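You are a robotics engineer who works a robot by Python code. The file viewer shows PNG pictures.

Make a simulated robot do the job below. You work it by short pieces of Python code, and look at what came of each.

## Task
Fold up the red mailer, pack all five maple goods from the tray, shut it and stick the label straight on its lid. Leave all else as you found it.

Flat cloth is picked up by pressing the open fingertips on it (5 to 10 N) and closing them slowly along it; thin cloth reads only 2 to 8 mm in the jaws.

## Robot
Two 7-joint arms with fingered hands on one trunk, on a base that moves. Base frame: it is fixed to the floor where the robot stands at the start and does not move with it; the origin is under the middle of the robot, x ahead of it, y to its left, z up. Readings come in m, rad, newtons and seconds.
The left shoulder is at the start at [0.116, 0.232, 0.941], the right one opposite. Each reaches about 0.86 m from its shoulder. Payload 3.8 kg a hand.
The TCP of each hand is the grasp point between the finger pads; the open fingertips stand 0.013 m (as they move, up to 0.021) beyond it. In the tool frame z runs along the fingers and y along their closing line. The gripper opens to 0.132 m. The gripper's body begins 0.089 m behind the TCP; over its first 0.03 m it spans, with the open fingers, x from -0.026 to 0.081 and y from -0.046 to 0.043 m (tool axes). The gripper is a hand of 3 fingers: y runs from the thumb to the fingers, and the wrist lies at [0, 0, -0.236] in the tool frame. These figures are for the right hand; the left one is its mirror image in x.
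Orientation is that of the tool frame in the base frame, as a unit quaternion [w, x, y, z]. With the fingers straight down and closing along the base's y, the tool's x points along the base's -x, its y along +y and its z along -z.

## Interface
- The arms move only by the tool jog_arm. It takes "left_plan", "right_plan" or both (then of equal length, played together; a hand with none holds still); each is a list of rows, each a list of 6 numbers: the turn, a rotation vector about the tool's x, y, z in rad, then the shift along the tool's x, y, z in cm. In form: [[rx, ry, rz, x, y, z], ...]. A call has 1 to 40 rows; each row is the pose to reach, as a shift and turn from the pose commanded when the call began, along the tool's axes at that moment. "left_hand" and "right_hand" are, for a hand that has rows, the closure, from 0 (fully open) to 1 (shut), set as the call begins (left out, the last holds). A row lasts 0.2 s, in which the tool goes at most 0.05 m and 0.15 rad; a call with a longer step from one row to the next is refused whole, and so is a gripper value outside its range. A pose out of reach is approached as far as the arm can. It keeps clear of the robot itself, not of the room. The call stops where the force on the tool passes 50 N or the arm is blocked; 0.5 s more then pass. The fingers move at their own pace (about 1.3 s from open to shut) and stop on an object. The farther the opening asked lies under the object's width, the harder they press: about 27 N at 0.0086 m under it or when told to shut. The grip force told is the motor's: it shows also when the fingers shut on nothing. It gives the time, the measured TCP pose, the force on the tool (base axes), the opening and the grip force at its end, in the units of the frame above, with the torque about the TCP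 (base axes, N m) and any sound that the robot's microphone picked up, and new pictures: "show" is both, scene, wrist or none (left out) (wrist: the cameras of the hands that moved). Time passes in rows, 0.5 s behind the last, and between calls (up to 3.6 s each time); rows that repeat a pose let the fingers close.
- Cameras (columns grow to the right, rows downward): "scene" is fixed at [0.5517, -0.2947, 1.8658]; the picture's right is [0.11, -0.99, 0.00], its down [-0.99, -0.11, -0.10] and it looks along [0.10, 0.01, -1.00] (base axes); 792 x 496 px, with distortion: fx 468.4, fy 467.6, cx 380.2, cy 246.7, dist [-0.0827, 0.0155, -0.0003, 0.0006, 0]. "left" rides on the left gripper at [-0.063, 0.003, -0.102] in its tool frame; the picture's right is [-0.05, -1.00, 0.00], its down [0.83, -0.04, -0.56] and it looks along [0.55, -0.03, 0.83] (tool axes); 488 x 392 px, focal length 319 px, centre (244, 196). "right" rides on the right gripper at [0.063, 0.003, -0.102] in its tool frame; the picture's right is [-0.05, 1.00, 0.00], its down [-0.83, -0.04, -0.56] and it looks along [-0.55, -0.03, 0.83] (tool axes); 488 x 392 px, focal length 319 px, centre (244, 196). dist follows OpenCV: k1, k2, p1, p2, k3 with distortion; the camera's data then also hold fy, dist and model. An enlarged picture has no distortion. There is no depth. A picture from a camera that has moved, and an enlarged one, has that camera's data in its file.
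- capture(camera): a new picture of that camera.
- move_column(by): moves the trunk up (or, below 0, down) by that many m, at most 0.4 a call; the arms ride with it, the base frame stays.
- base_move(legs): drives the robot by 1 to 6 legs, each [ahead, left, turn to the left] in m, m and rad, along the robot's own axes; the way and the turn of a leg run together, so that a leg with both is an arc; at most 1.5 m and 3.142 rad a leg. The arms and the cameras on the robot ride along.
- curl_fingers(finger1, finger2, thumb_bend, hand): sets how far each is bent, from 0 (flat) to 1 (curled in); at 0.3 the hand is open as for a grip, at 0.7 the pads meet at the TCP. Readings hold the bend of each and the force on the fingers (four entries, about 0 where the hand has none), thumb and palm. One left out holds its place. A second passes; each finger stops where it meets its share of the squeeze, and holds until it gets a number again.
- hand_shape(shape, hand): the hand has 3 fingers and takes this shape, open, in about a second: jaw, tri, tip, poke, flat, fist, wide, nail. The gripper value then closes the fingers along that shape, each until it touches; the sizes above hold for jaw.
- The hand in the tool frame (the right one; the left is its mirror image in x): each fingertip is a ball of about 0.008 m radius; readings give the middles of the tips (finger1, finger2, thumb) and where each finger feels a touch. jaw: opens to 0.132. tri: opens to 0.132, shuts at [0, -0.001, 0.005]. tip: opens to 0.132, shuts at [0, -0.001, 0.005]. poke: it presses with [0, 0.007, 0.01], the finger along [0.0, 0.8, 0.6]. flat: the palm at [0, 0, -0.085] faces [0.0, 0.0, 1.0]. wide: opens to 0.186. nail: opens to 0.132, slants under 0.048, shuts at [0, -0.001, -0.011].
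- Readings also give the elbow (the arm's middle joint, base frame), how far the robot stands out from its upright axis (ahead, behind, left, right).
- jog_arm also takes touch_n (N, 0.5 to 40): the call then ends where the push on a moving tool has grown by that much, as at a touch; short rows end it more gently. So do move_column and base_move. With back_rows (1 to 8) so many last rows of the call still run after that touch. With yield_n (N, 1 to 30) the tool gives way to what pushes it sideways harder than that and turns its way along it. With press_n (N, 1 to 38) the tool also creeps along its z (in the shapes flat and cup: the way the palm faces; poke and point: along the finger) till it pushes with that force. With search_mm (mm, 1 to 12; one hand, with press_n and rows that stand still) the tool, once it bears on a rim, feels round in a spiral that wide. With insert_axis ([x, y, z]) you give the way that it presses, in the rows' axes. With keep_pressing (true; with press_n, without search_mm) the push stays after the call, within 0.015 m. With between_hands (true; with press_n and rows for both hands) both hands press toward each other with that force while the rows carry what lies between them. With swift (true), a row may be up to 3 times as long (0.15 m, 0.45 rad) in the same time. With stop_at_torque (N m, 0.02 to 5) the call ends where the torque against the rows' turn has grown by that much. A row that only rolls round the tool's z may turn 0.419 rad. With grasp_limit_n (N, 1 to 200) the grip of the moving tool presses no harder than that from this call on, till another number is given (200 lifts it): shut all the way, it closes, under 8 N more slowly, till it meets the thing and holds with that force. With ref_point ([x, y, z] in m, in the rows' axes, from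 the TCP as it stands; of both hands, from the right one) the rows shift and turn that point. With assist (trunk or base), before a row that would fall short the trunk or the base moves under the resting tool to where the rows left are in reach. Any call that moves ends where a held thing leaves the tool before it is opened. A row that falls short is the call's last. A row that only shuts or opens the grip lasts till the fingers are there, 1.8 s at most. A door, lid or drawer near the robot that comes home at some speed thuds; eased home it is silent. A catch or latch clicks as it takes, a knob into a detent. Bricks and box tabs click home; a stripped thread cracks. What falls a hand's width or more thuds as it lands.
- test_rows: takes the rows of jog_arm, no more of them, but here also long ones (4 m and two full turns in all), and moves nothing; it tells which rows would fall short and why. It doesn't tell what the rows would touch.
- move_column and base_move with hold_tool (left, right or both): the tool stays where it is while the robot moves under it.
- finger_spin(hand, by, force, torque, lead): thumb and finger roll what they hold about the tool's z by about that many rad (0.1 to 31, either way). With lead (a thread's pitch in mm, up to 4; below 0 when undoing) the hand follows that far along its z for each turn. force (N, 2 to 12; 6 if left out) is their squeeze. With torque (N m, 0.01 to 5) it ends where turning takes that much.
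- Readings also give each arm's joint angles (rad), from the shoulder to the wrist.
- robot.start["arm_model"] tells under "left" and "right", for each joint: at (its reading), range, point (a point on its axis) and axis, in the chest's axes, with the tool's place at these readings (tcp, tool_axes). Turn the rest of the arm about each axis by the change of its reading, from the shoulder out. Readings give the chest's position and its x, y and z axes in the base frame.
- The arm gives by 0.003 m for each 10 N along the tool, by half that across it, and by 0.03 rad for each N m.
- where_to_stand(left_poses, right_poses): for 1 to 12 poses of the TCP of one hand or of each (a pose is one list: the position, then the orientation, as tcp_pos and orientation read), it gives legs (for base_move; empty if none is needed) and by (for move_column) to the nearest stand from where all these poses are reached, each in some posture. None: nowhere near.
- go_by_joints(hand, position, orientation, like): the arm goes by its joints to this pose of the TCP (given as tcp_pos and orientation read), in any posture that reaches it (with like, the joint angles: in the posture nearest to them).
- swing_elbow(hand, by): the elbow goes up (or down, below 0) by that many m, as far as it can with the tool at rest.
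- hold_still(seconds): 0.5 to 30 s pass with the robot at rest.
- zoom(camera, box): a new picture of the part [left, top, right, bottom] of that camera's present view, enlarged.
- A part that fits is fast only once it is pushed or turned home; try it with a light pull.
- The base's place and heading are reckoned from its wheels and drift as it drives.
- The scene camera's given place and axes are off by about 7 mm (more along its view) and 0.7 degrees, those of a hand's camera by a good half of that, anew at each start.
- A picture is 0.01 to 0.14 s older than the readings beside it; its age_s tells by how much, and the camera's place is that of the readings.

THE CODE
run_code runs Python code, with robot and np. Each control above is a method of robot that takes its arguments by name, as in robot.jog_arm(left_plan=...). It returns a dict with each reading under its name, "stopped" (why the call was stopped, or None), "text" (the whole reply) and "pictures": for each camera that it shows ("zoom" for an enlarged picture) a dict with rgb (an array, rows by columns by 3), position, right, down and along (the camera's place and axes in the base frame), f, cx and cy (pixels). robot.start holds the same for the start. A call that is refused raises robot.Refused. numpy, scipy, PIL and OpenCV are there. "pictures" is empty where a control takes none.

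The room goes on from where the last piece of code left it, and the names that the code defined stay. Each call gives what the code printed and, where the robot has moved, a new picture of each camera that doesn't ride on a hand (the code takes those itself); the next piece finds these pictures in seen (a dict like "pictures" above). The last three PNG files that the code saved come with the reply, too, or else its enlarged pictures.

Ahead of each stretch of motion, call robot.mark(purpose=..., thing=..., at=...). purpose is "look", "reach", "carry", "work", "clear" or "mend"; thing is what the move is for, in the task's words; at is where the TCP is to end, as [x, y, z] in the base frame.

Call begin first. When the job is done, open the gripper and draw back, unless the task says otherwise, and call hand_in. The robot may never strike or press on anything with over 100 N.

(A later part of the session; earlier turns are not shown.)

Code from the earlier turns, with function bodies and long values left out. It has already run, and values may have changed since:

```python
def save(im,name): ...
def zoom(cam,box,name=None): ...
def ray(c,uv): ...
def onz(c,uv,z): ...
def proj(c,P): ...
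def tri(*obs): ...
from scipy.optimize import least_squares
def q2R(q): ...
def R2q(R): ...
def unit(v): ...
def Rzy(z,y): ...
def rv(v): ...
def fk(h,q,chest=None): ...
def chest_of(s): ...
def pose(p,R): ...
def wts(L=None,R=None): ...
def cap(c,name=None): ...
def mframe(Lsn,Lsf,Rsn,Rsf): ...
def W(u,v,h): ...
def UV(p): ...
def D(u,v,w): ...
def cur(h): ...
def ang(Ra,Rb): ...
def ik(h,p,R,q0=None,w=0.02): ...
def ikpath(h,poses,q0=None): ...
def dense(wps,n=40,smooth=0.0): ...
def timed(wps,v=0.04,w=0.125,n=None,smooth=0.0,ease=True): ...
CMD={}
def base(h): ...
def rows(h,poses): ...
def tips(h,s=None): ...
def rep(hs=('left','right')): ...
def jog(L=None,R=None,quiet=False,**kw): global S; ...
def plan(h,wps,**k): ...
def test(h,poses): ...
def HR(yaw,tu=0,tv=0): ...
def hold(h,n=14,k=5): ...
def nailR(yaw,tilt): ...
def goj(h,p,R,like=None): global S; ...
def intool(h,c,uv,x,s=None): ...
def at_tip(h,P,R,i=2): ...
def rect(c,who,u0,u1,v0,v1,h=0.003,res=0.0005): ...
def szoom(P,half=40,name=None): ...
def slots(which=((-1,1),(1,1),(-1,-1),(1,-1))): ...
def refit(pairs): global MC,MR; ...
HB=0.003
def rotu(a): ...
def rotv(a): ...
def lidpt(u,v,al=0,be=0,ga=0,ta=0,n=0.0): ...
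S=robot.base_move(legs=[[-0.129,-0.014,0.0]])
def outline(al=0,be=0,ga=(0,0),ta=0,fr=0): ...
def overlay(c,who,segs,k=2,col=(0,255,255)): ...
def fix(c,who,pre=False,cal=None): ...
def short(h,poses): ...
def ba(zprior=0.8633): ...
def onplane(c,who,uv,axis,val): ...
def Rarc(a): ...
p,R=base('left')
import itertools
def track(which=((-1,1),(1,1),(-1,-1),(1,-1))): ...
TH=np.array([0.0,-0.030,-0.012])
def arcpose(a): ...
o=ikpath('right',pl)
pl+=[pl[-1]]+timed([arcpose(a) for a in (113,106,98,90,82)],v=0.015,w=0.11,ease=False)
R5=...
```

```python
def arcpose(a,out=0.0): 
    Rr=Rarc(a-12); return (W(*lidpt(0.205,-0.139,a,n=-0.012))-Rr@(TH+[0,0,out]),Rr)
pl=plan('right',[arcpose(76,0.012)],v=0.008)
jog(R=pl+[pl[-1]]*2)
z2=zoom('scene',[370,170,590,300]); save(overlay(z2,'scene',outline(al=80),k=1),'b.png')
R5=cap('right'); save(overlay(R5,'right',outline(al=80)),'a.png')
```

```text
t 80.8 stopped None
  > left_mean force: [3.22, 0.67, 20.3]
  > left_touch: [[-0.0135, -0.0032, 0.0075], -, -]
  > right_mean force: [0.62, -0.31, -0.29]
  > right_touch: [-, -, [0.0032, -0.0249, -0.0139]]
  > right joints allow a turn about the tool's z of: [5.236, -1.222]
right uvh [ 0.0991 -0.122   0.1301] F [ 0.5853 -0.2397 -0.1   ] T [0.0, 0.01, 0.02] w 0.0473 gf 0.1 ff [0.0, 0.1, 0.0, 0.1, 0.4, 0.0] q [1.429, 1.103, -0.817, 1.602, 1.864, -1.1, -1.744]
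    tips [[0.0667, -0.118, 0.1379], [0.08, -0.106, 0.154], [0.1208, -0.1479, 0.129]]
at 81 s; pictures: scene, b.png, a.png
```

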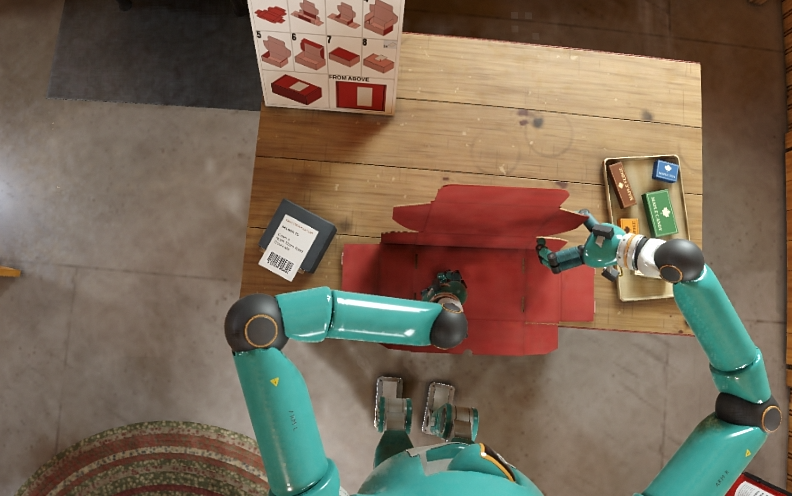

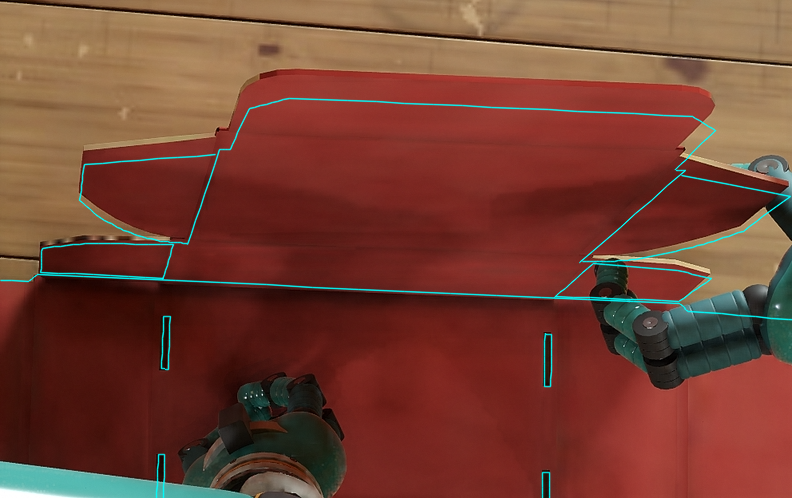

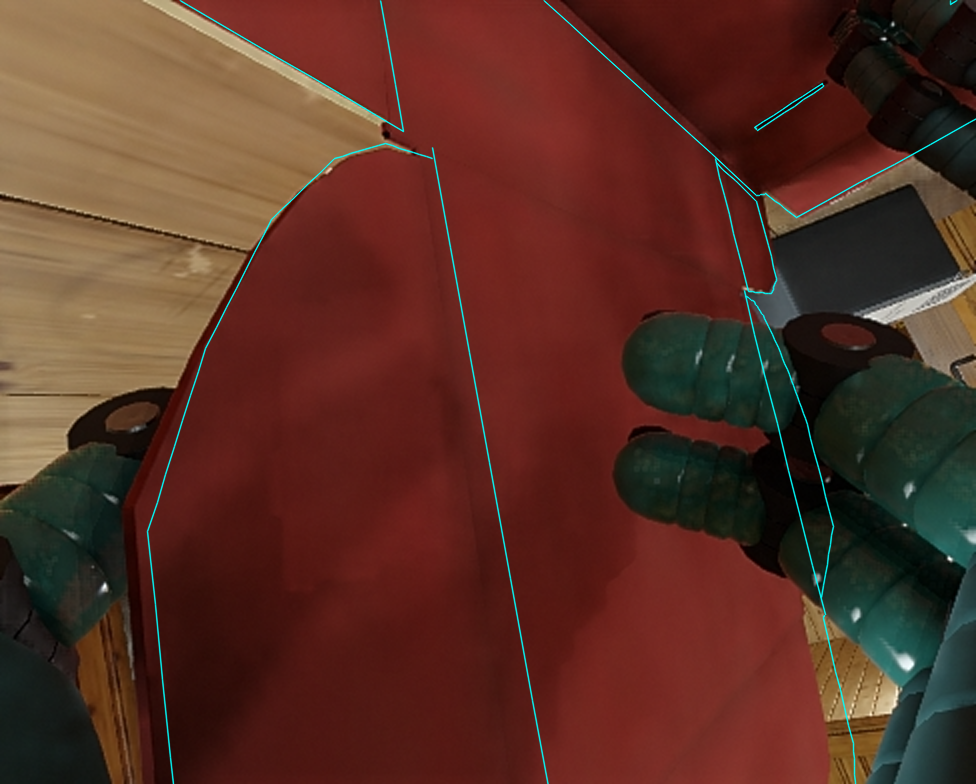

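```python
RH3=HR(-165,47,-5); p,R=base('left')
robot.mark(purpose='reach',thing='red mailer (hold its base, clear of the lid)',at=list(map(float,W(-0.045,0.06,0.017))))
pl=plan('left',[(p+[0,0,0.015],R),(W(-0.045,0.06,0.033),RH3),(W(-0.045,0.06,0.025),RH3)],v=0.02,w=0.1,smooth=0.01)
print(len(pl),ikpath('left',pl)[-1])
def press(h,n=20,dz=0.008,k=6):
    p,R=base(h); return jog(**{h[0].upper():[(p-[0,0,dz*min(i/2,1)],R) for i in range(1,k+1)]},press_n=n,keep_pressing=True,insert_axis=[float(x) for x in R.T@[0,0,-1.]])
if not short('left',pl):
    jog(L=pl,quiet=True); press('left',22,0.005); print(S['left_elbow']); track(); rep(('right',))
```

```text
8 (array([ 2.2112,  0.6191, -2.0383,  2.4327, -2.4477,  1.5017, -1.8616]), 0.0, 0.0, array([ 0.5017, -0.2432,  1.2416]))
t 84.2 stopped None
  > left_mean force: [3.78, 0.67, 23.55]
  > left_touch: [[-0.0128, -0.0032, 0.0067], -, -]
  > right_mean force: [0.29, 0.41, -0.03]
  > left joints allow a turn about the tool's z of: [1.92, -5.76]
left uvh [-0.0457  0.0615  0.0214] F [ 2.7207  0.2186 20.    ] T [-0.05, 0.0, 0.03] w 0.0001 gf 26.9 ff [31.5, 0.0, 0.0, 0.0, 0.0, 0.0] q [1.993, 0.682, -1.855, 2.435, -2.51, 1.67, -2.033]
    tips [[-0.0525, 0.0583, 0.0118], [-0.0351, 0.0646, 0.0275], [-0.0444, 0.0618, 0.0206]]
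[0.5103, -0.2071, 1.1823]
4 slots shift [-0.0074  0.0024] turn -2.5398061763519704 res 0.00024813352058308813
MC [ 0.5907 -0.489   0.864 ] yaw 1.2928755146044522
t 84.2 stopped None
  > left_mean force: [3.78, 0.67, 23.55]
  > left_touch: [[-0.0128, -0.0032, 0.0067], -, -]
  > right_mean force: [0.29, 0.41, -0.03]
  > left joints allow a turn about the tool's z of: [1.92, -5.76]
right uvh [ 0.112  -0.118   0.1286] F [ 0.0774 -1.002  -0.9   ] T [0.0, 0.0, 0.0] w 0.0436 gf 0.1 ff [0.0, 0.0, 0.0, 0.1, 0.3, 0.1] q [1.428, 1.103, -0.817, 1.602, 1.862, -1.1, -1.744]
    tips [[0.0795, -0.1154, 0.1364], [0.0923, -0.1029, 0.1525], [0.1344, -0.143, 0.1283]]
at 84 s; pictures: scene, 245_zoom.png, 246_zoom.png, 247_zoom.png
```

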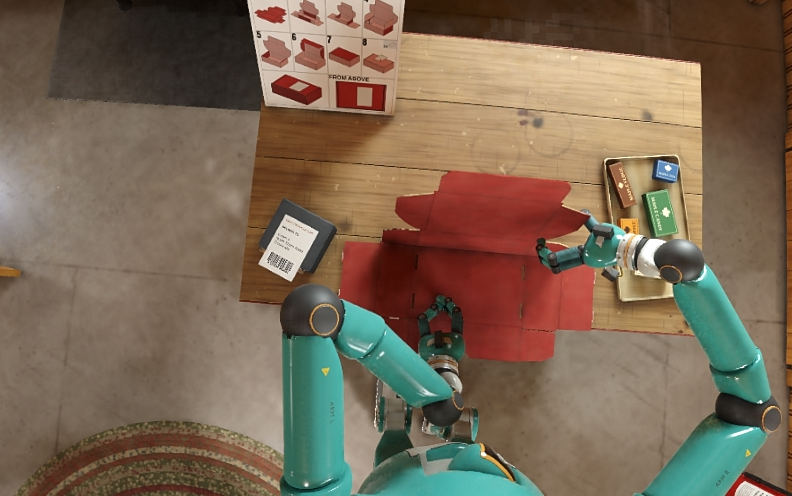

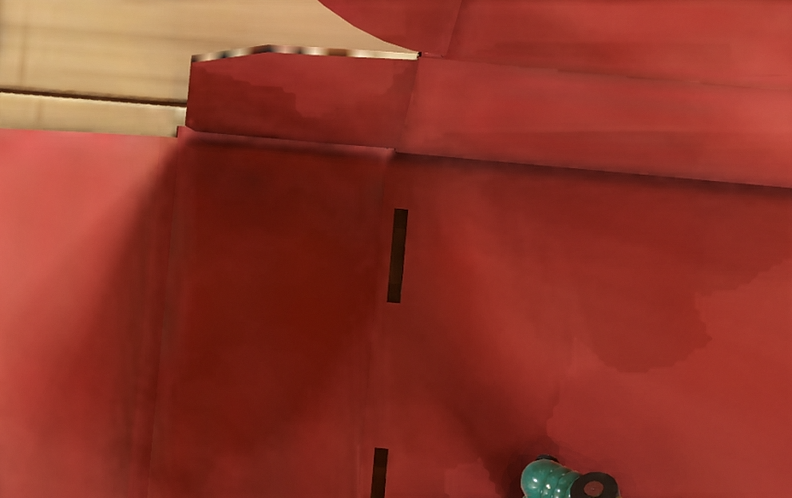

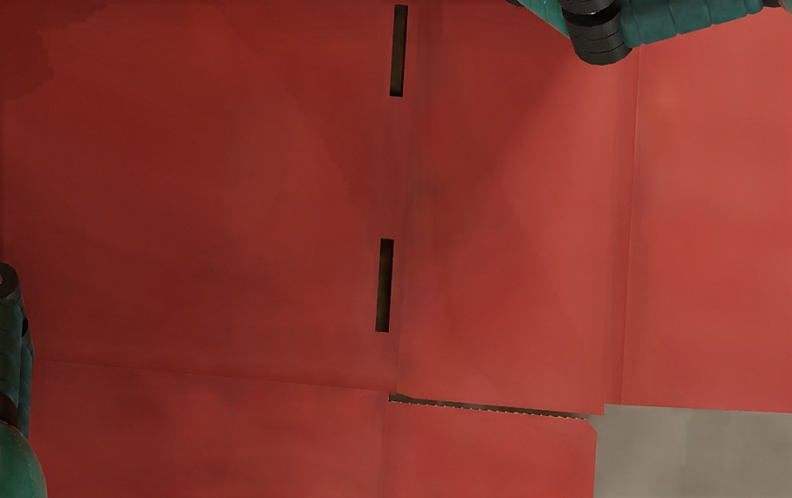

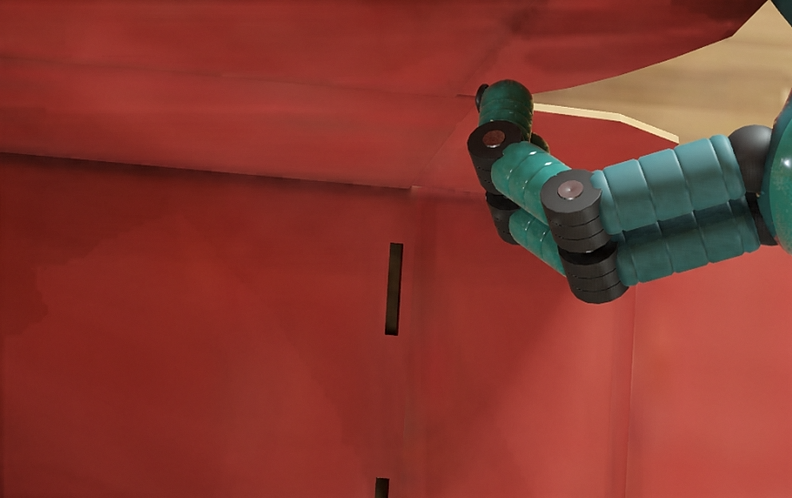

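```python
robot.mark(purpose='work',thing='red mailer (crease the back wall)',at=list(map(float,arcpose(142,0.008)[0])))
pl=plan('right',[arcpose(a,0.008) for a in range(78,143,8)],v=0.016,w=0.11)
if not short('right',pl):
    jog(R=pl+[pl[-1]]*2)
    z2=zoom('scene',[370,220,610,380]); save(overlay(z2,'scene',outline(al=138),k=1),'b.png')
    R5=cap('right'); save(overlay(R5,'right',outline(al=138)),'a.png')
```

```text
t 87.2 stopped None
  > left_mean force: [2.76, 0.05, 21.98]
  > left_touch: [[-0.0127, -0.0038, 0.0077], -, -]
  > right_mean force: [1.85, -0.01, 0.77]
  > right_touch: [-, -, [0.0047, -0.0258, -0.003]]
  > right joints allow a turn about the tool's z of: [6.283, -0.524]
right uvh [-0.038  -0.1337  0.0772] F [2.0063 0.2548 1.5   ] T [0.03, -0.04, 0.04] w 0.0436 gf 0.1 ff [0.0, 0.0, 0.0, 0.0, 2.3, 0.0] q [0.916, 1.45, -0.637, 2.22, 1.826, -0.684, -2.436]
    tips [[-0.0665, -0.1474, 0.0661], [-0.0718, -0.1317, 0.0836], [-0.0111, -0.1451, 0.0937]]
at 87 s; pictures: scene, b.png, a.png
```

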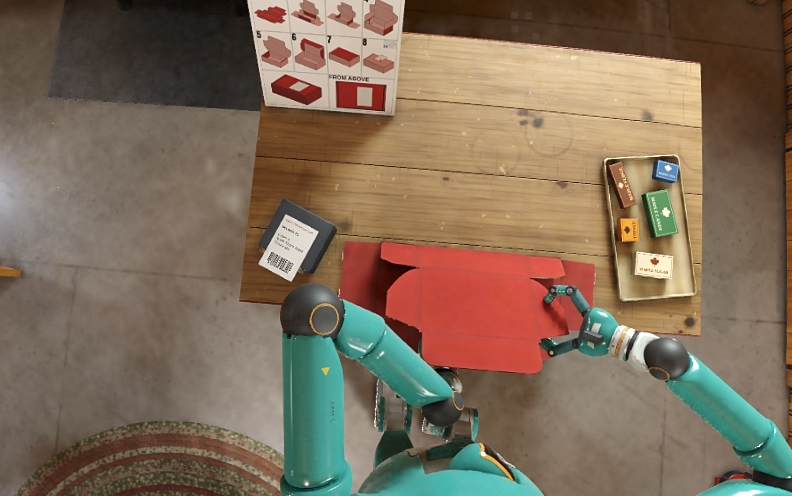

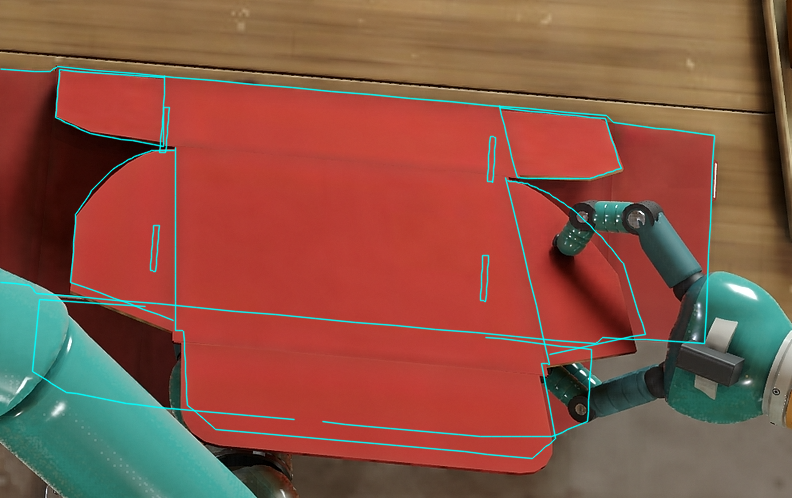

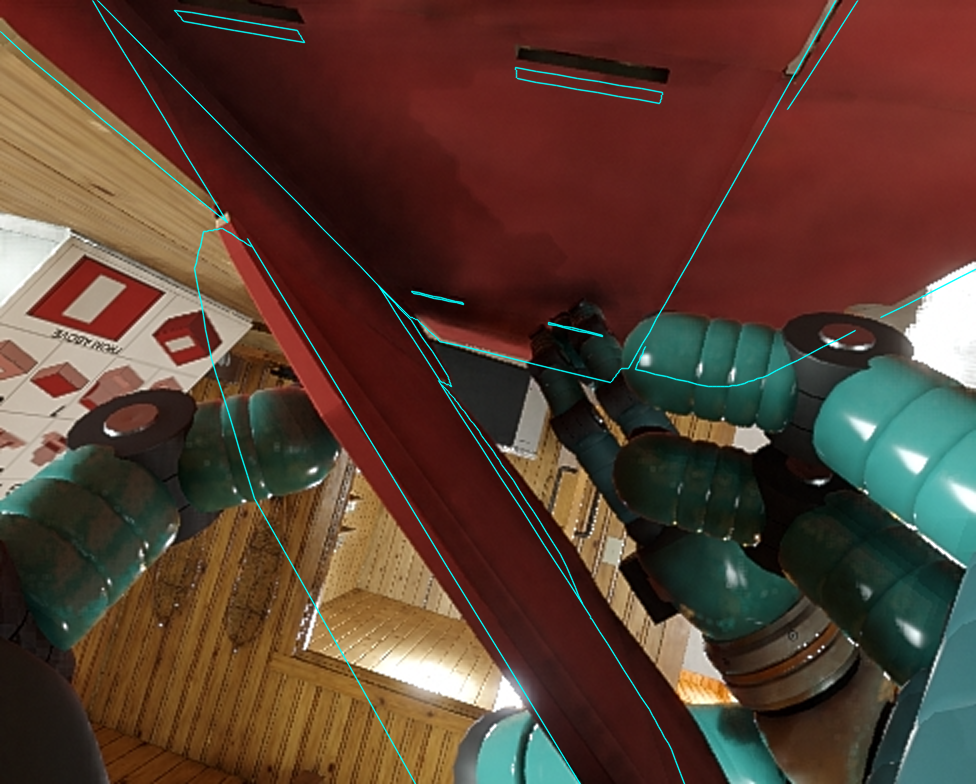

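```python
robot.mark(purpose='clear',thing='red mailer (let the back wall spring back)',at=list(map(float,arcpose(80,0.012)[0])))
pl=plan('right',[arcpose(a,0.012) for a in range(134,77,-9)],v=0.02,w=0.12)
jog(R=pl+[pl[-1]]*2)
z2=zoom('scene',[370,170,590,300]); save(overlay(z2,'scene',outline(al=85),k=1),'b.png')
R5=cap('right'); save(overlay(R5,'right',outline(al=85)),'a.png')
```

```text
t 89.5 stopped None
  > left_mean force: [2.06, 0.02, 21.65]
  > left_touch: [[-0.0129, -0.0025, 0.0071], -, -]
  > right_mean force: [-0.09, -0.1, 0.22]
  > right joints allow a turn about the tool's z of: [4.887, -1.222]
right uvh [ 0.0902 -0.1231  0.1305] F [0.3247 1.093  0.5   ] T [-0.03, 0.02, 0.02] w 0.0437 gf 0.0 ff [0.0, 0.1, 0.0, 0.1, 0.0, 0.1] q [1.384, 1.173, -0.806, 1.733, 1.833, -1.04, -1.702]
    tips [[0.0574, -0.1204, 0.1369], [0.0696, -0.1077, 0.1534], [0.1114, -0.1486, 0.131]]
at 90 s; pictures: scene, b.png, a.png
```

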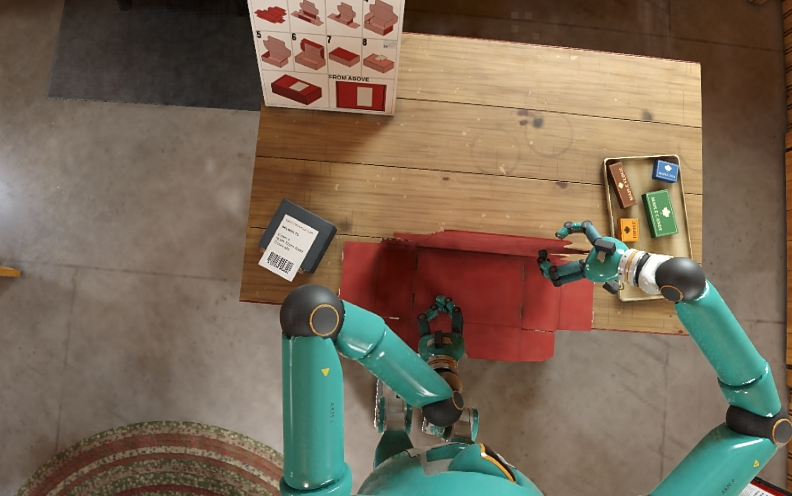

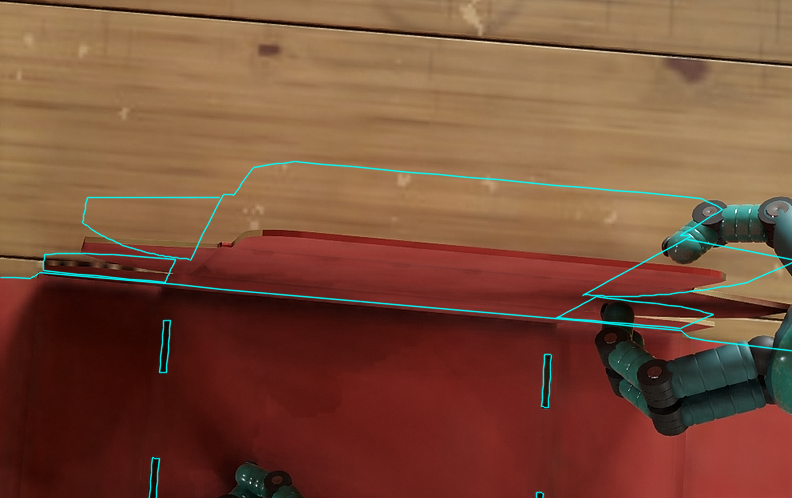

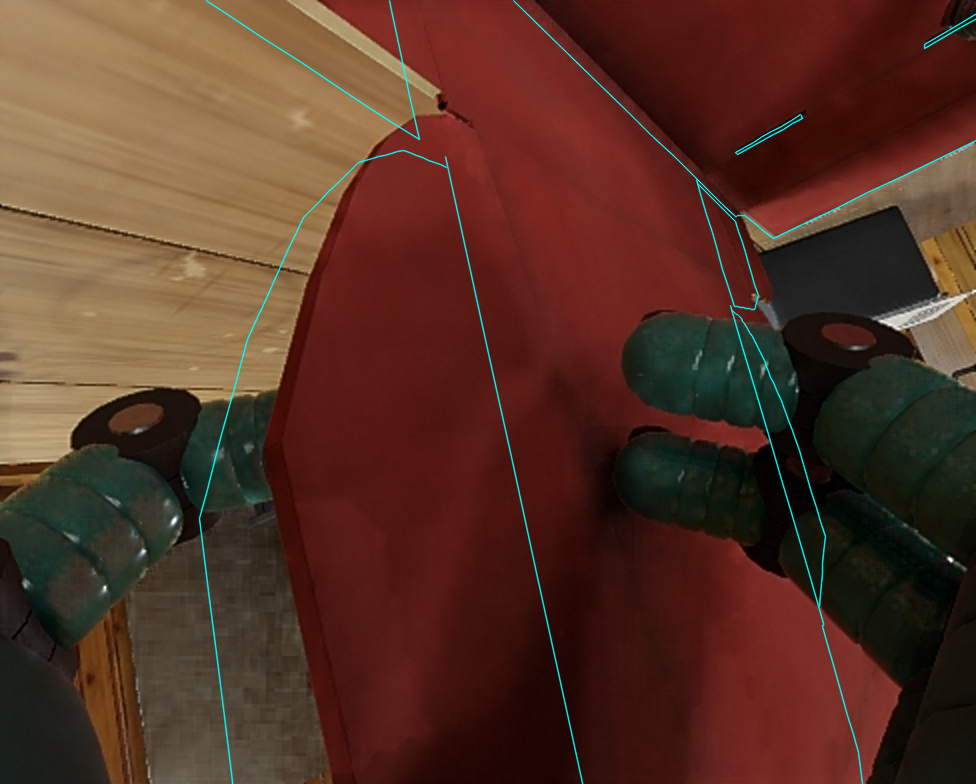

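```python
def fit_lid(c,who,obs,x0=(90,0)):
    cc=fix(c,who); s=least_squares(lambda x:np.concatenate([proj(cc,W(*lidpt(u,v,x[0],x[1])))[0]-px for (u,v),px in obs]+[[0.3*x[1]]]),x0); return s.x,np.abs(s.fun).max()
print(fit_lid(z2,'scene',[((0.2778,0.176),(84,243)),((0.3745,0.089),(262,236)),((0.134,0.1947),(46,267))]))
F2=np.array(S['right_fingertips'][1])
def pushpose(a):
    Rr=Rarc(a+8); return (W(*lidpt(0.222,-0.105,a,n=0.009))-Rr@F2,Rr)
print(UV(pushpose(92)[0]),UV(base('right')[0]))
for a in (85,60):
    p,Rr=pushpose(a); n=D(-np.sin(np.radians(a)),0,np.cos(np.radians(a))); print(a,[round((p+Rr@np.array(t)-W(0.0807,0,HB))@n,3) for t in S['right_fingertips']])
robot.mark(purpose='work',thing='red mailer (lean the lid back)',at=list(map(float,pushpose(60)[0])))
pl=plan('right',[pushpose(a) for a in (84,76,68,60)],v=0.02)
pl+=timed([pushpose(a) for a in (60,70,80,90,96)],v=0.02)
if not short('right',pl):
    jog(R=pl)
    z2=zoom('scene',[370,170,590,300]); save(overlay(z2,'scene',outline(al=90),k=1),'b.png')
```

```text
(array([92.9894, -1.782 ]), np.float64(26.41254826658991))
[ 0.0974 -0.1127  0.1301] [ 0.0902 -0.1225  0.1307]
85 [np.float64(0.011), np.float64(0.009), np.float64(-0.046)]
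60 [np.float64(0.011), np.float64(0.009), np.float64(-0.039)]
t 92.5 stopped None
  > left_touch: [[-0.0126, -0.0017, 0.0065], -, -]
  > right_touch: [-, -, [-0.0018, -0.0241, -0.0839]]
  > right joints allow a turn about the tool's z of: [5.934, -0.698]
right uvh [ 0.0884 -0.1121  0.1306] F [-0.2812 -3.5946  0.1   ] T [0.25, -0.02, 0.01] w 0.044 gf 0.0 ff [0.1, 0.0, 0.1, 0.1, 0.8, 2.5] q [1.292, 1.143, -0.712, 1.751, 1.84, -0.995, -2.248]
    tips [[0.0566, -0.1212, 0.1245], [0.0561, -0.1051, 0.1423], [0.1167, -0.1284, 0.1419]]
at 92 s; pictures: scene, b.png
```

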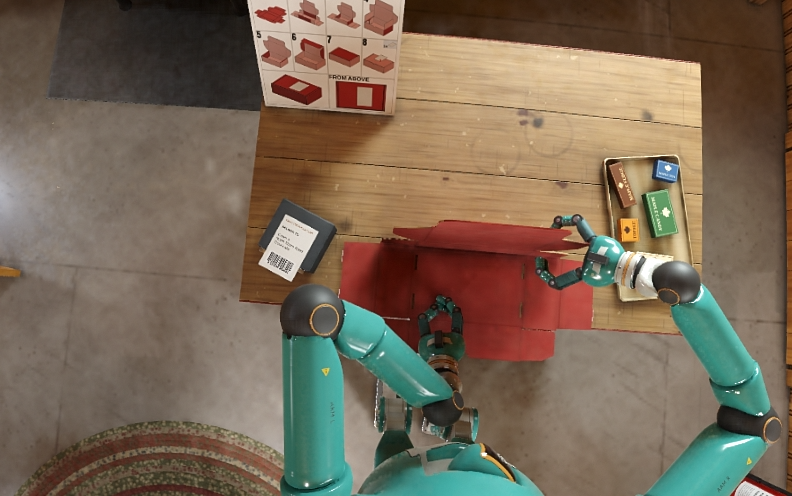

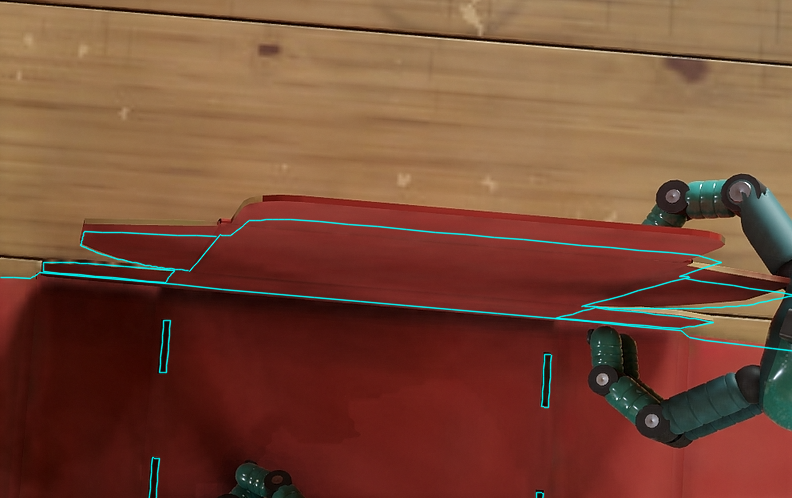

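```python
def est_cmd(h):
    p,R=cur(h); F=np.array(S.get(h+'_mean force',S[h+'_ft_force']),float)
    if np.linalg.norm(F)>2.5:
        f=R.T@F; p=p-R@(f*[0.00015,0.00015,0.0003])
    return p,R
def base(h): return CMD.get(h) or est_cmd(h)
FM=np.array([0,0.0305,-0.011])
print(S['right_fingertips'])
def frontpose(th,r=0.06,v=-0.04):
    t=np.radians(th); f=np.clip(th/135,0,1); Rr=HR(90,28-18*f,12); off=0.011+0.003*f
    c=np.array([-0.0807-r*np.cos(t)-off*np.sin(t),v,HB+r*np.sin(t)-off*np.cos(t)])
    return (W(*c)-Rr@FM,Rr)
p,R=base('right'); RF=HR(90,28,12)
wpR=[(p+D(0,-0.075,0.01),R),(W(-0.03,-0.19,0.13),HR(90,22,35)),(W(-0.15,-0.07,0.07),RF),(W(-0.172,-0.04,0.02)-RF@FM,RF),(W(-0.17,-0.04,-0.011)-RF@FM,RF)]
plR=plan('right',wpR,v=0.035,w=0.12,smooth=0.025)
RH4=HR(-150,2,-15); p,R=base('left')
plL=plan('left',[(p+[0,0,0.025],R),(W(0.022,0.08,0.04),RH4),(W(0.022,0.08,0.024),RH4)],v=0.025,w=0.13,smooth=0.01)
plL=[base('left')]*3+plL
print(len(plR),len(plL)); print(ikpath('right',plR)[-1],ikpath('left',plL)[-1])
n=max(len(plR),len(plL)); pad=lambda x:x+[x[-1]]*(n-len(x))
print(robot.test_rows(left_plan=rows('left',pad(plL)),right_plan=rows('right',pad(plR)))['text'])
```

```text
[[0.0125, 0.0292, -0.0108], [-0.0114, 0.0314, -0.0106], [0.0, -0.0325, -0.0118]]
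15 13
(array([ 1.0423,  0.5264, -0.9698,  2.5133,  0.521 , -2.0071, -1.5663]), 0.0091, 0.019, array([ 0.406 , -0.8258,  0.9135])) (array([ 1.7341,  1.0563, -1.3646,  1.8621, -1.491 ,  1.1729, -2.9835]), 0.0, 0.0, array([ 0.4669, -0.0838,  1.1537]))
right hand would fall short: row 9, 10, 11, 12, 13, 14, 15 (row 9: joint 4 at its end (1 is at the shoulder); short by 0.015 m and 0.035 rad; the last pose is in reach with the trunk moved by 0.05 m; with assist the robot looks for a place from which the rows are in reach)
left fingertips at the last pose, as now bent (base frame): [[0.597, -0.413, 0.876], [0.618, -0.401, 0.872], [0.607, -0.406, 0.875]]
right fingertips at the last pose, as now bent (base frame): [[0.423, -0.543, 0.848], [0.42, -0.52, 0.852], [0.476, -0.533, 0.88]]
at 92 s; pictures: scene
```

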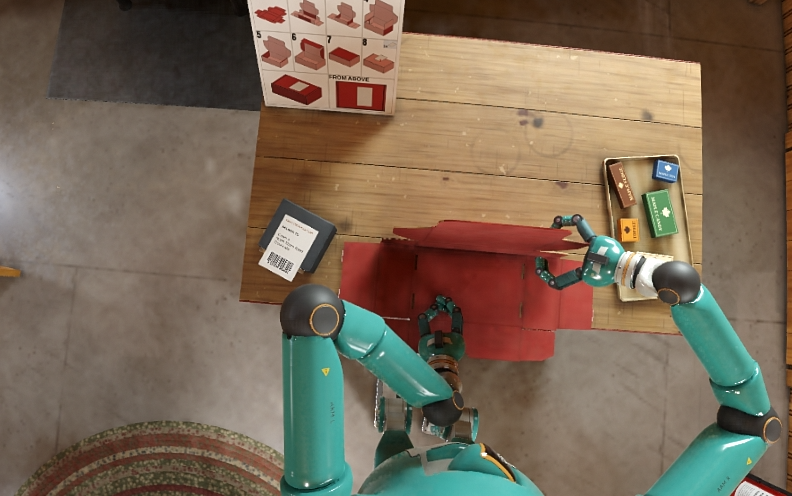

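```python
robot.mark(purpose='clear',thing='red mailer (lid)',at=list(map(float,W(0.06,-0.2,0.13))))
p,R=base('right'); pl=plan('right',[(p+D(0,-0.075,0.0),R),(p+D(-0.05,-0.09,-0.01),R)],v=0.025,smooth=0.015)
jog(R=pl)
robot.mark(purpose='reach',thing='red mailer (front wall)',at=list(map(float,frontpose(0)[0])))
S=robot.move_column(by=0.05); CMD.clear(); rep(); print(S['chest position'],S['chest axes'],S['trunk travel left (down, up)'])
track()
z2=zoom('scene',[370,170,590,300]); save(overlay(z2,'scene',outline(al=90),k=1),'b.png')
```

```text
t 94.4 stopped None
  > left_touch: [[-0.0136, -0.0019, 0.0063], -, -]
  > right joints allow a turn about the tool's z of: [6.109, -0.524]
right uvh [ 0.0368 -0.2012  0.1211] F [ 0.1999 -0.0045 -0.8   ] T [0.01, -0.03, -0.01] w 0.044 gf 0.0 ff [0.0, 0.0, 0.0, 0.0, 0.1, 0.0] q [1.028, 1.41, -0.555, 1.868, 2.063, -0.974, -2.461]
    tips [[0.0051, -0.2102, 0.1152], [0.0046, -0.1941, 0.133], [0.0652, -0.2174, 0.1324]]
t 95.6 stopped None
left uvh [-0.0434  0.0579  0.0599] F [ 0.7908 -0.4179  0.7   ] T [0.02, -0.03, -0.01] w 0.0001 gf 27.1 ff [0.0, 0.1, 0.1, 0.0, 0.1, 0.0] q [1.901, 0.623, -1.97, 2.314, -2.496, 1.454, -2.014]
    tips [[-0.0486, 0.0556, 0.0494], [-0.0329, 0.0614, 0.0658], [-0.0421, 0.0583, 0.0591]]
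right uvh [ 0.0397 -0.2006  0.1687] F [ 0.7246  1.0839 -0.4   ] T [-0.01, 0.01, -0.03] w 0.044 gf 0.1 ff [0.0, 0.1, 0.0, 0.0, 0.1, 0.1] q [0.796, 0.99, -0.255, 1.696, 1.745, -1.332, -2.409]
    tips [[0.0079, -0.2097, 0.1627], [0.0074, -0.1937, 0.1806], [0.0681, -0.2168, 0.1799]]
[0.1113, -0.4917, 1.1807] [[0.99, -0.0127, -0.1407], [0.0128, 0.9999, 0.0001], [0.1407, -0.0019, 0.99]] [-0.477, 0.004]
4 slots shift [0.0006 0.0004] turn 0.347763553535862 res 0.00032769704897359087
MC [ 0.5913 -0.4886  0.864 ] yaw 1.6406390681403142
at 96 s; pictures: scene, b.png
```

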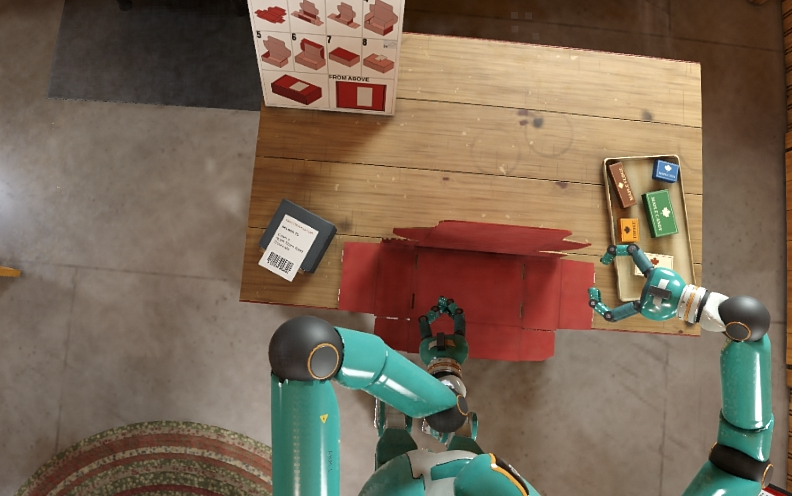

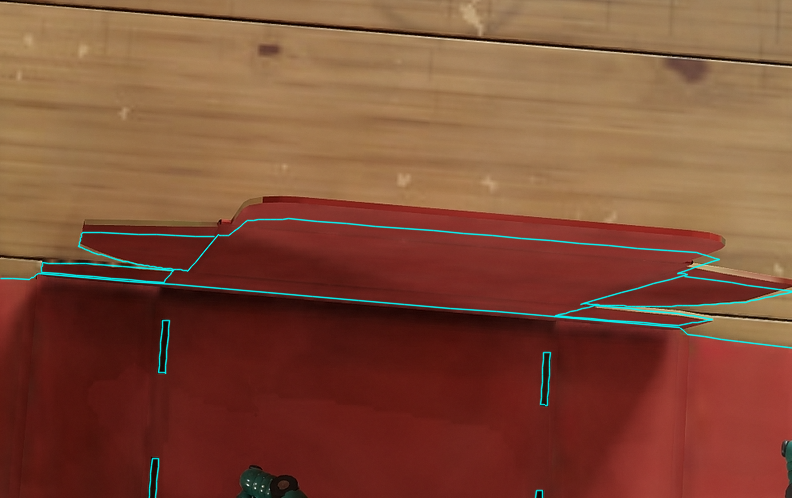

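```python
def frontpose(th,r=0.06,v=-0.04):
    t=np.radians(th); f=np.clip(th/135,0,1); Rr=HR(90,27-17*f,8); off=0.011+0.003*f
    c=np.array([-0.0807-r*np.cos(t)-off*np.sin(t),v,HB+r*np.sin(t)-off*np.cos(t)])
    return (W(*c)-Rr@FM,Rr)
RF=frontpose(0)[1]
wpR=[(W(-0.13,-0.08,0.09),RF),(W(-0.172,-0.04,0.03)-RF@FM,RF),(W(-0.17,-0.04,-0.009)-RF@FM,RF)]
plR=plan('right',wpR,v=0.03,w=0.12,smooth=0.02)
RH4=HR(-145,2,-15)
plL=plan('left',[(W(0.02,0.08,0.045),RH4),(W(0.02,0.08,0.024),RH4)],v=0.025,w=0.13,smooth=0.01)
def both_short(L,R):
    n=max(len(L),len(R)); pad=lambda x:x+[x[-1]]*(n-len(x))
    t=robot.test_rows(left_plan=rows('left',pad(L)),right_plan=rows('right',pad(R)))['text']
    if 'every row is in reach' not in t: print('TEST',t[:900]); return True
    return False
print(len(plL),len(plR))
if not both_short(plL,plR) and not both_short(plL,plR+[frontpose(a) for a in range(0,140,15)]):
    jog(L=plL,R=plR); press('left',22,0.006); track(); print(S['left_elbow'],S['right_elbow'])
    R5=cap('right'); save(overlay(R5,'right',outline(al=88)),'a.png')
```

```text
9 13
t 99.4 stopped None
  > left joints allow a turn about the tool's z of: [0.0, -6.283]
  > right joints allow a turn about the tool's z of: [3.316, -3.491]
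left uvh [0.0207 0.0798 0.0262] F [ 0.0971 -0.1028  0.6   ] T [-0.02, 0.02, 0.0] w 0.0001 gf 26.5 ff [0.1, 0.0, 0.1, 0.0, 0.0, 0.0] q [1.573, 0.904, -1.539, 1.676, -1.461, 1.023, -3.011]
    tips [[0.0108, 0.0737, 0.0238], [0.0309, 0.0855, 0.0215], [0.0209, 0.0799, 0.0246]]
right uvh [-0.1373 -0.0411 -0.0034] F [-0.1942  0.2056  0.1   ] T [-0.01, -0.01, 0.02] w 0.044 gf 0.1 ff [0.0, 0.0, 0.0, 0.1, 0.0, 0.1] q [1.066, 0.654, -1.285, 2.375, 0.571, -1.695, -1.401]
    tips [[-0.1678, -0.0541, -0.0086], [-0.1705, -0.0303, -0.0068], [-0.1137, -0.0434, 0.0217]]
t 100.8 stopped None
  > left_mean force: [-0.14, -1.65, 19.7]
  > left_touch: [-, [0.0133, -0.0036, 0.0065], -]
  > right_mean force: [-0.2, 0.22, 0.29]
  > left joints allow a turn about the tool's z of: [0.0, -5.934]
left uvh [0.0216 0.0763 0.0138] F [-0.6713 -2.4818 22.6   ] T [0.19, -0.22, -0.04] w 0.0001 gf 27.0 ff [0.0, 32.5, 0.1, 0.1, 0.1, 0.0] q [1.55, 0.887, -1.546, 1.662, -1.494, 0.995, -3.007]
    tips [[0.0117, 0.0702, 0.0113], [0.03, 0.0853, 0.0119], [0.0218, 0.0764, 0.0122]]
2 slots shift [ 0.     -0.0002] turn -0.03245204173422513 res 5.802804589757904e-05
MC [ 0.5913 -0.4888  0.864 ] yaw 1.6081870264060891
[0.4434, -0.1107, 1.1934] [0.4017, -0.8586, 1.0361]
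at 101 s; pictures: scene, a.png
```

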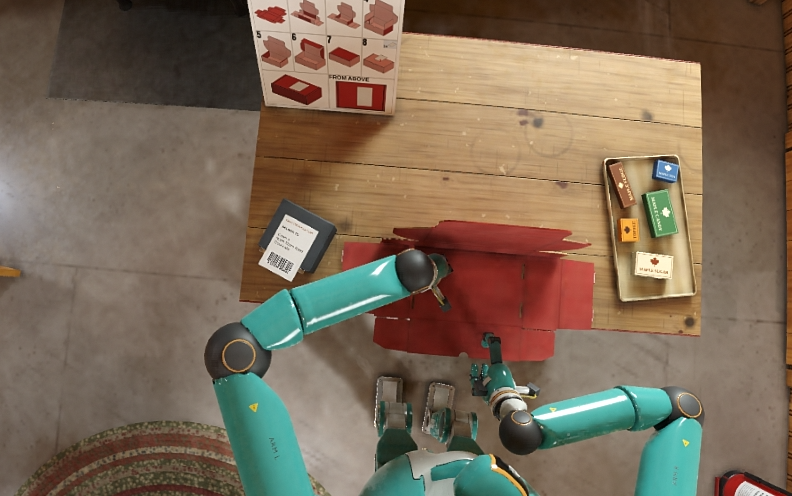

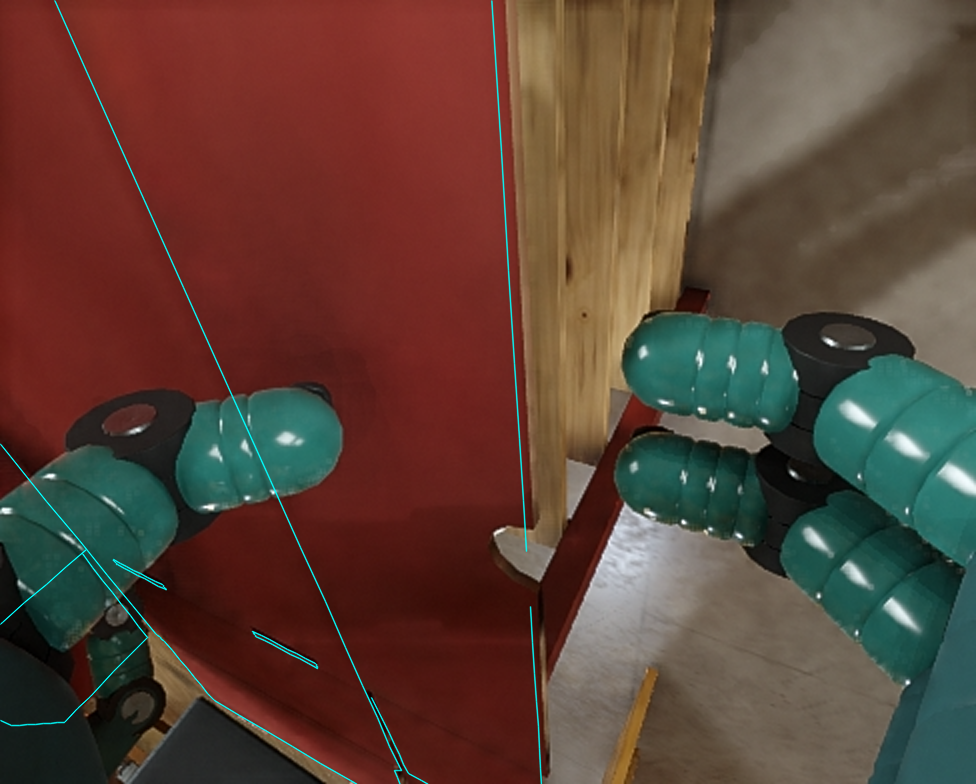

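```python
robot.mark(purpose='work',thing='red mailer (fold up the front wall)',at=list(map(float,frontpose(139)[0])))
pl=plan('right',[frontpose(a) for a in list(range(0,139,10))+[139]],v=0.012,w=0.1,smooth=0.006)
if not short('right',pl):
    jog(R=pl+[pl[-1]]*2)
    R5=cap('right'); save(overlay(R5,'right',outline(al=88,fr=135)),'a.png')
    z2=zoom('scene',[370,250,590,370]); save(overlay(z2,'scene',outline(al=88,fr=135),k=1),'b.png')
```

```text
t 104.8 stopped None
  > left_mean force: [1.44, -1.7, 22.16]
  > left_touch: [-, [0.013, -0.0043, 0.0061], -]
  > right_mean force: [-4.15, 0.86, 2.98]
  > right_touch: [[0.016, 0.0276, -0.0033], [-0.007, 0.0237, -0.0032], -]
  > right joints allow a turn about the tool's z of: [5.061, -1.222]
right uvh [-0.016  -0.0392  0.052 ] F [-3.7901  0.4065  3.9   ] T [-0.01, 0.11, -0.05] w 0.0466 gf 0.1 ff [3.2, 1.3, 0.0, 0.0, 0.0, 0.0] q [1.274, 0.653, -1.018, 1.819, 1.185, -1.56, -1.855]
    tips [[-0.0475, -0.0517, 0.0558], [-0.0467, -0.028, 0.059], [0.0152, -0.0415, 0.0691]]
at 105 s; pictures: scene, a.png, b.png
```

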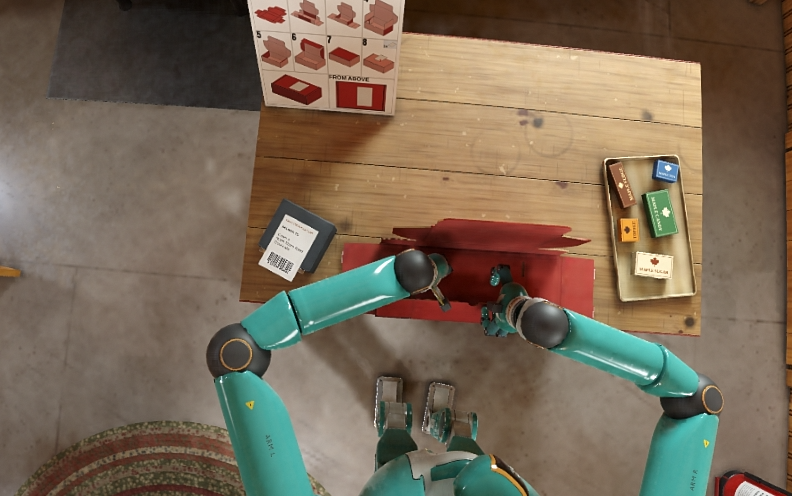

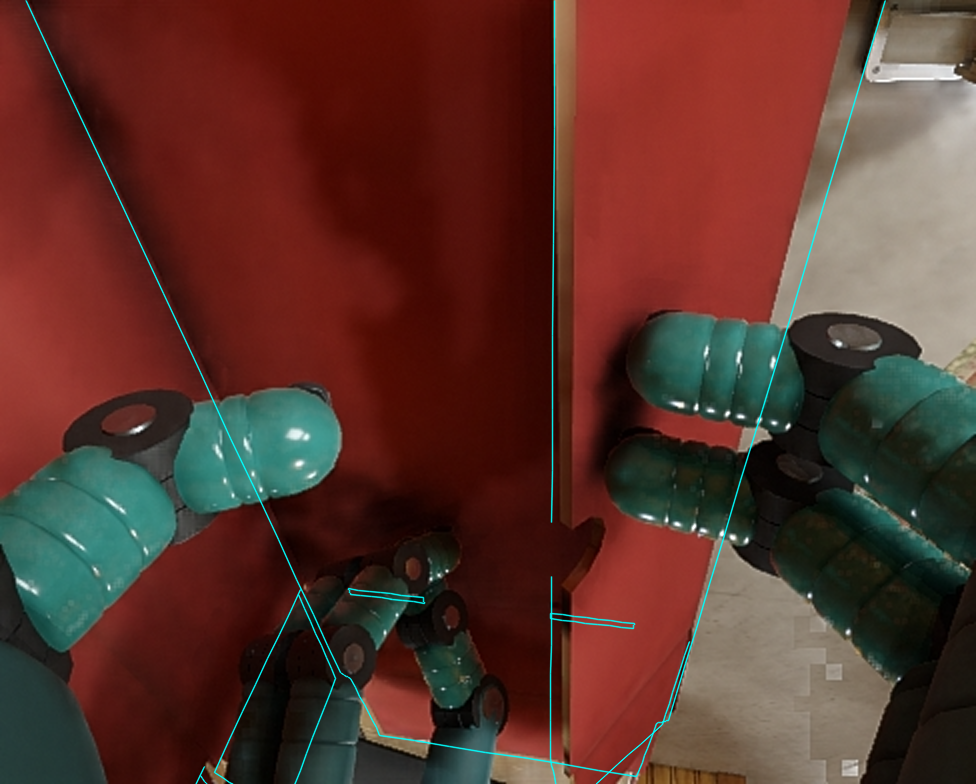

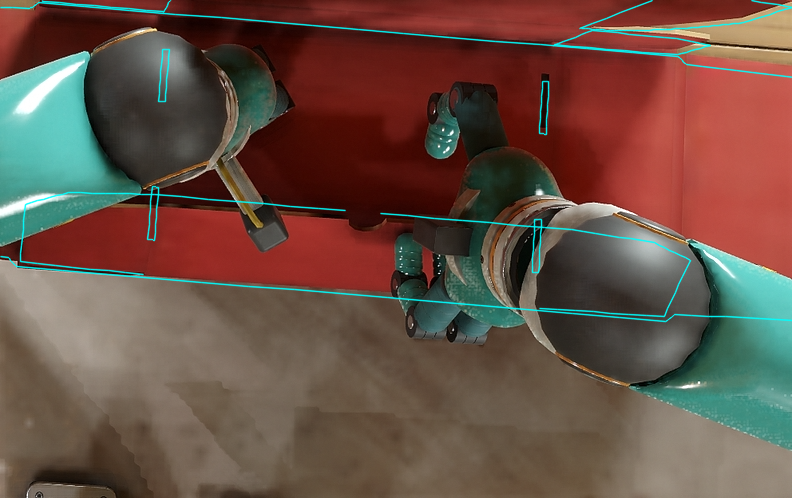

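```python
pl=plan('right',[frontpose(146,r=0.062)],v=0.005,ease=False); pl+=[pl[-1]]*2
pl+=timed([frontpose(a,r=0.062) for a in (146,130,115,100,88,76)],v=0.016,w=0.1)
jog(R=pl); track()
R5=cap('right'); save(overlay(R5,'right',outline(al=88,fr=90)),'a.png')
z2=zoom('scene',[370,250,590,370]); save(overlay(z2,'scene',outline(al=88,fr=90),k=1),'b.png')
```

```text
t 107.9 stopped None
  > left_touch: [-, [0.0128, -0.0042, 0.0046], -]
  > right joints allow a turn about the tool's z of: [4.887, -1.571]
right uvh [-0.0753 -0.0384  0.0608] F [-0.6166 -0.5829 -0.4   ] T [-0.01, -0.04, 0.01] w 0.044 gf 0.0 ff [0.0, 0.1, 0.1, 0.0, 0.0, 0.1] q [1.236, 0.7, -1.054, 2.15, 1.037, -1.625, -1.599]
    tips [[-0.1072, -0.0509, 0.0602], [-0.1083, -0.0276, 0.064], [-0.048, -0.0403, 0.0816]]
2 slots shift [ 0.0025 -0.0007] turn 0.9738128944594193 res 0.00012668801083324382
MC [ 0.5938 -0.4894  0.864 ] yaw 2.581999920865509
at 108 s; pictures: scene, a.png, b.png
```

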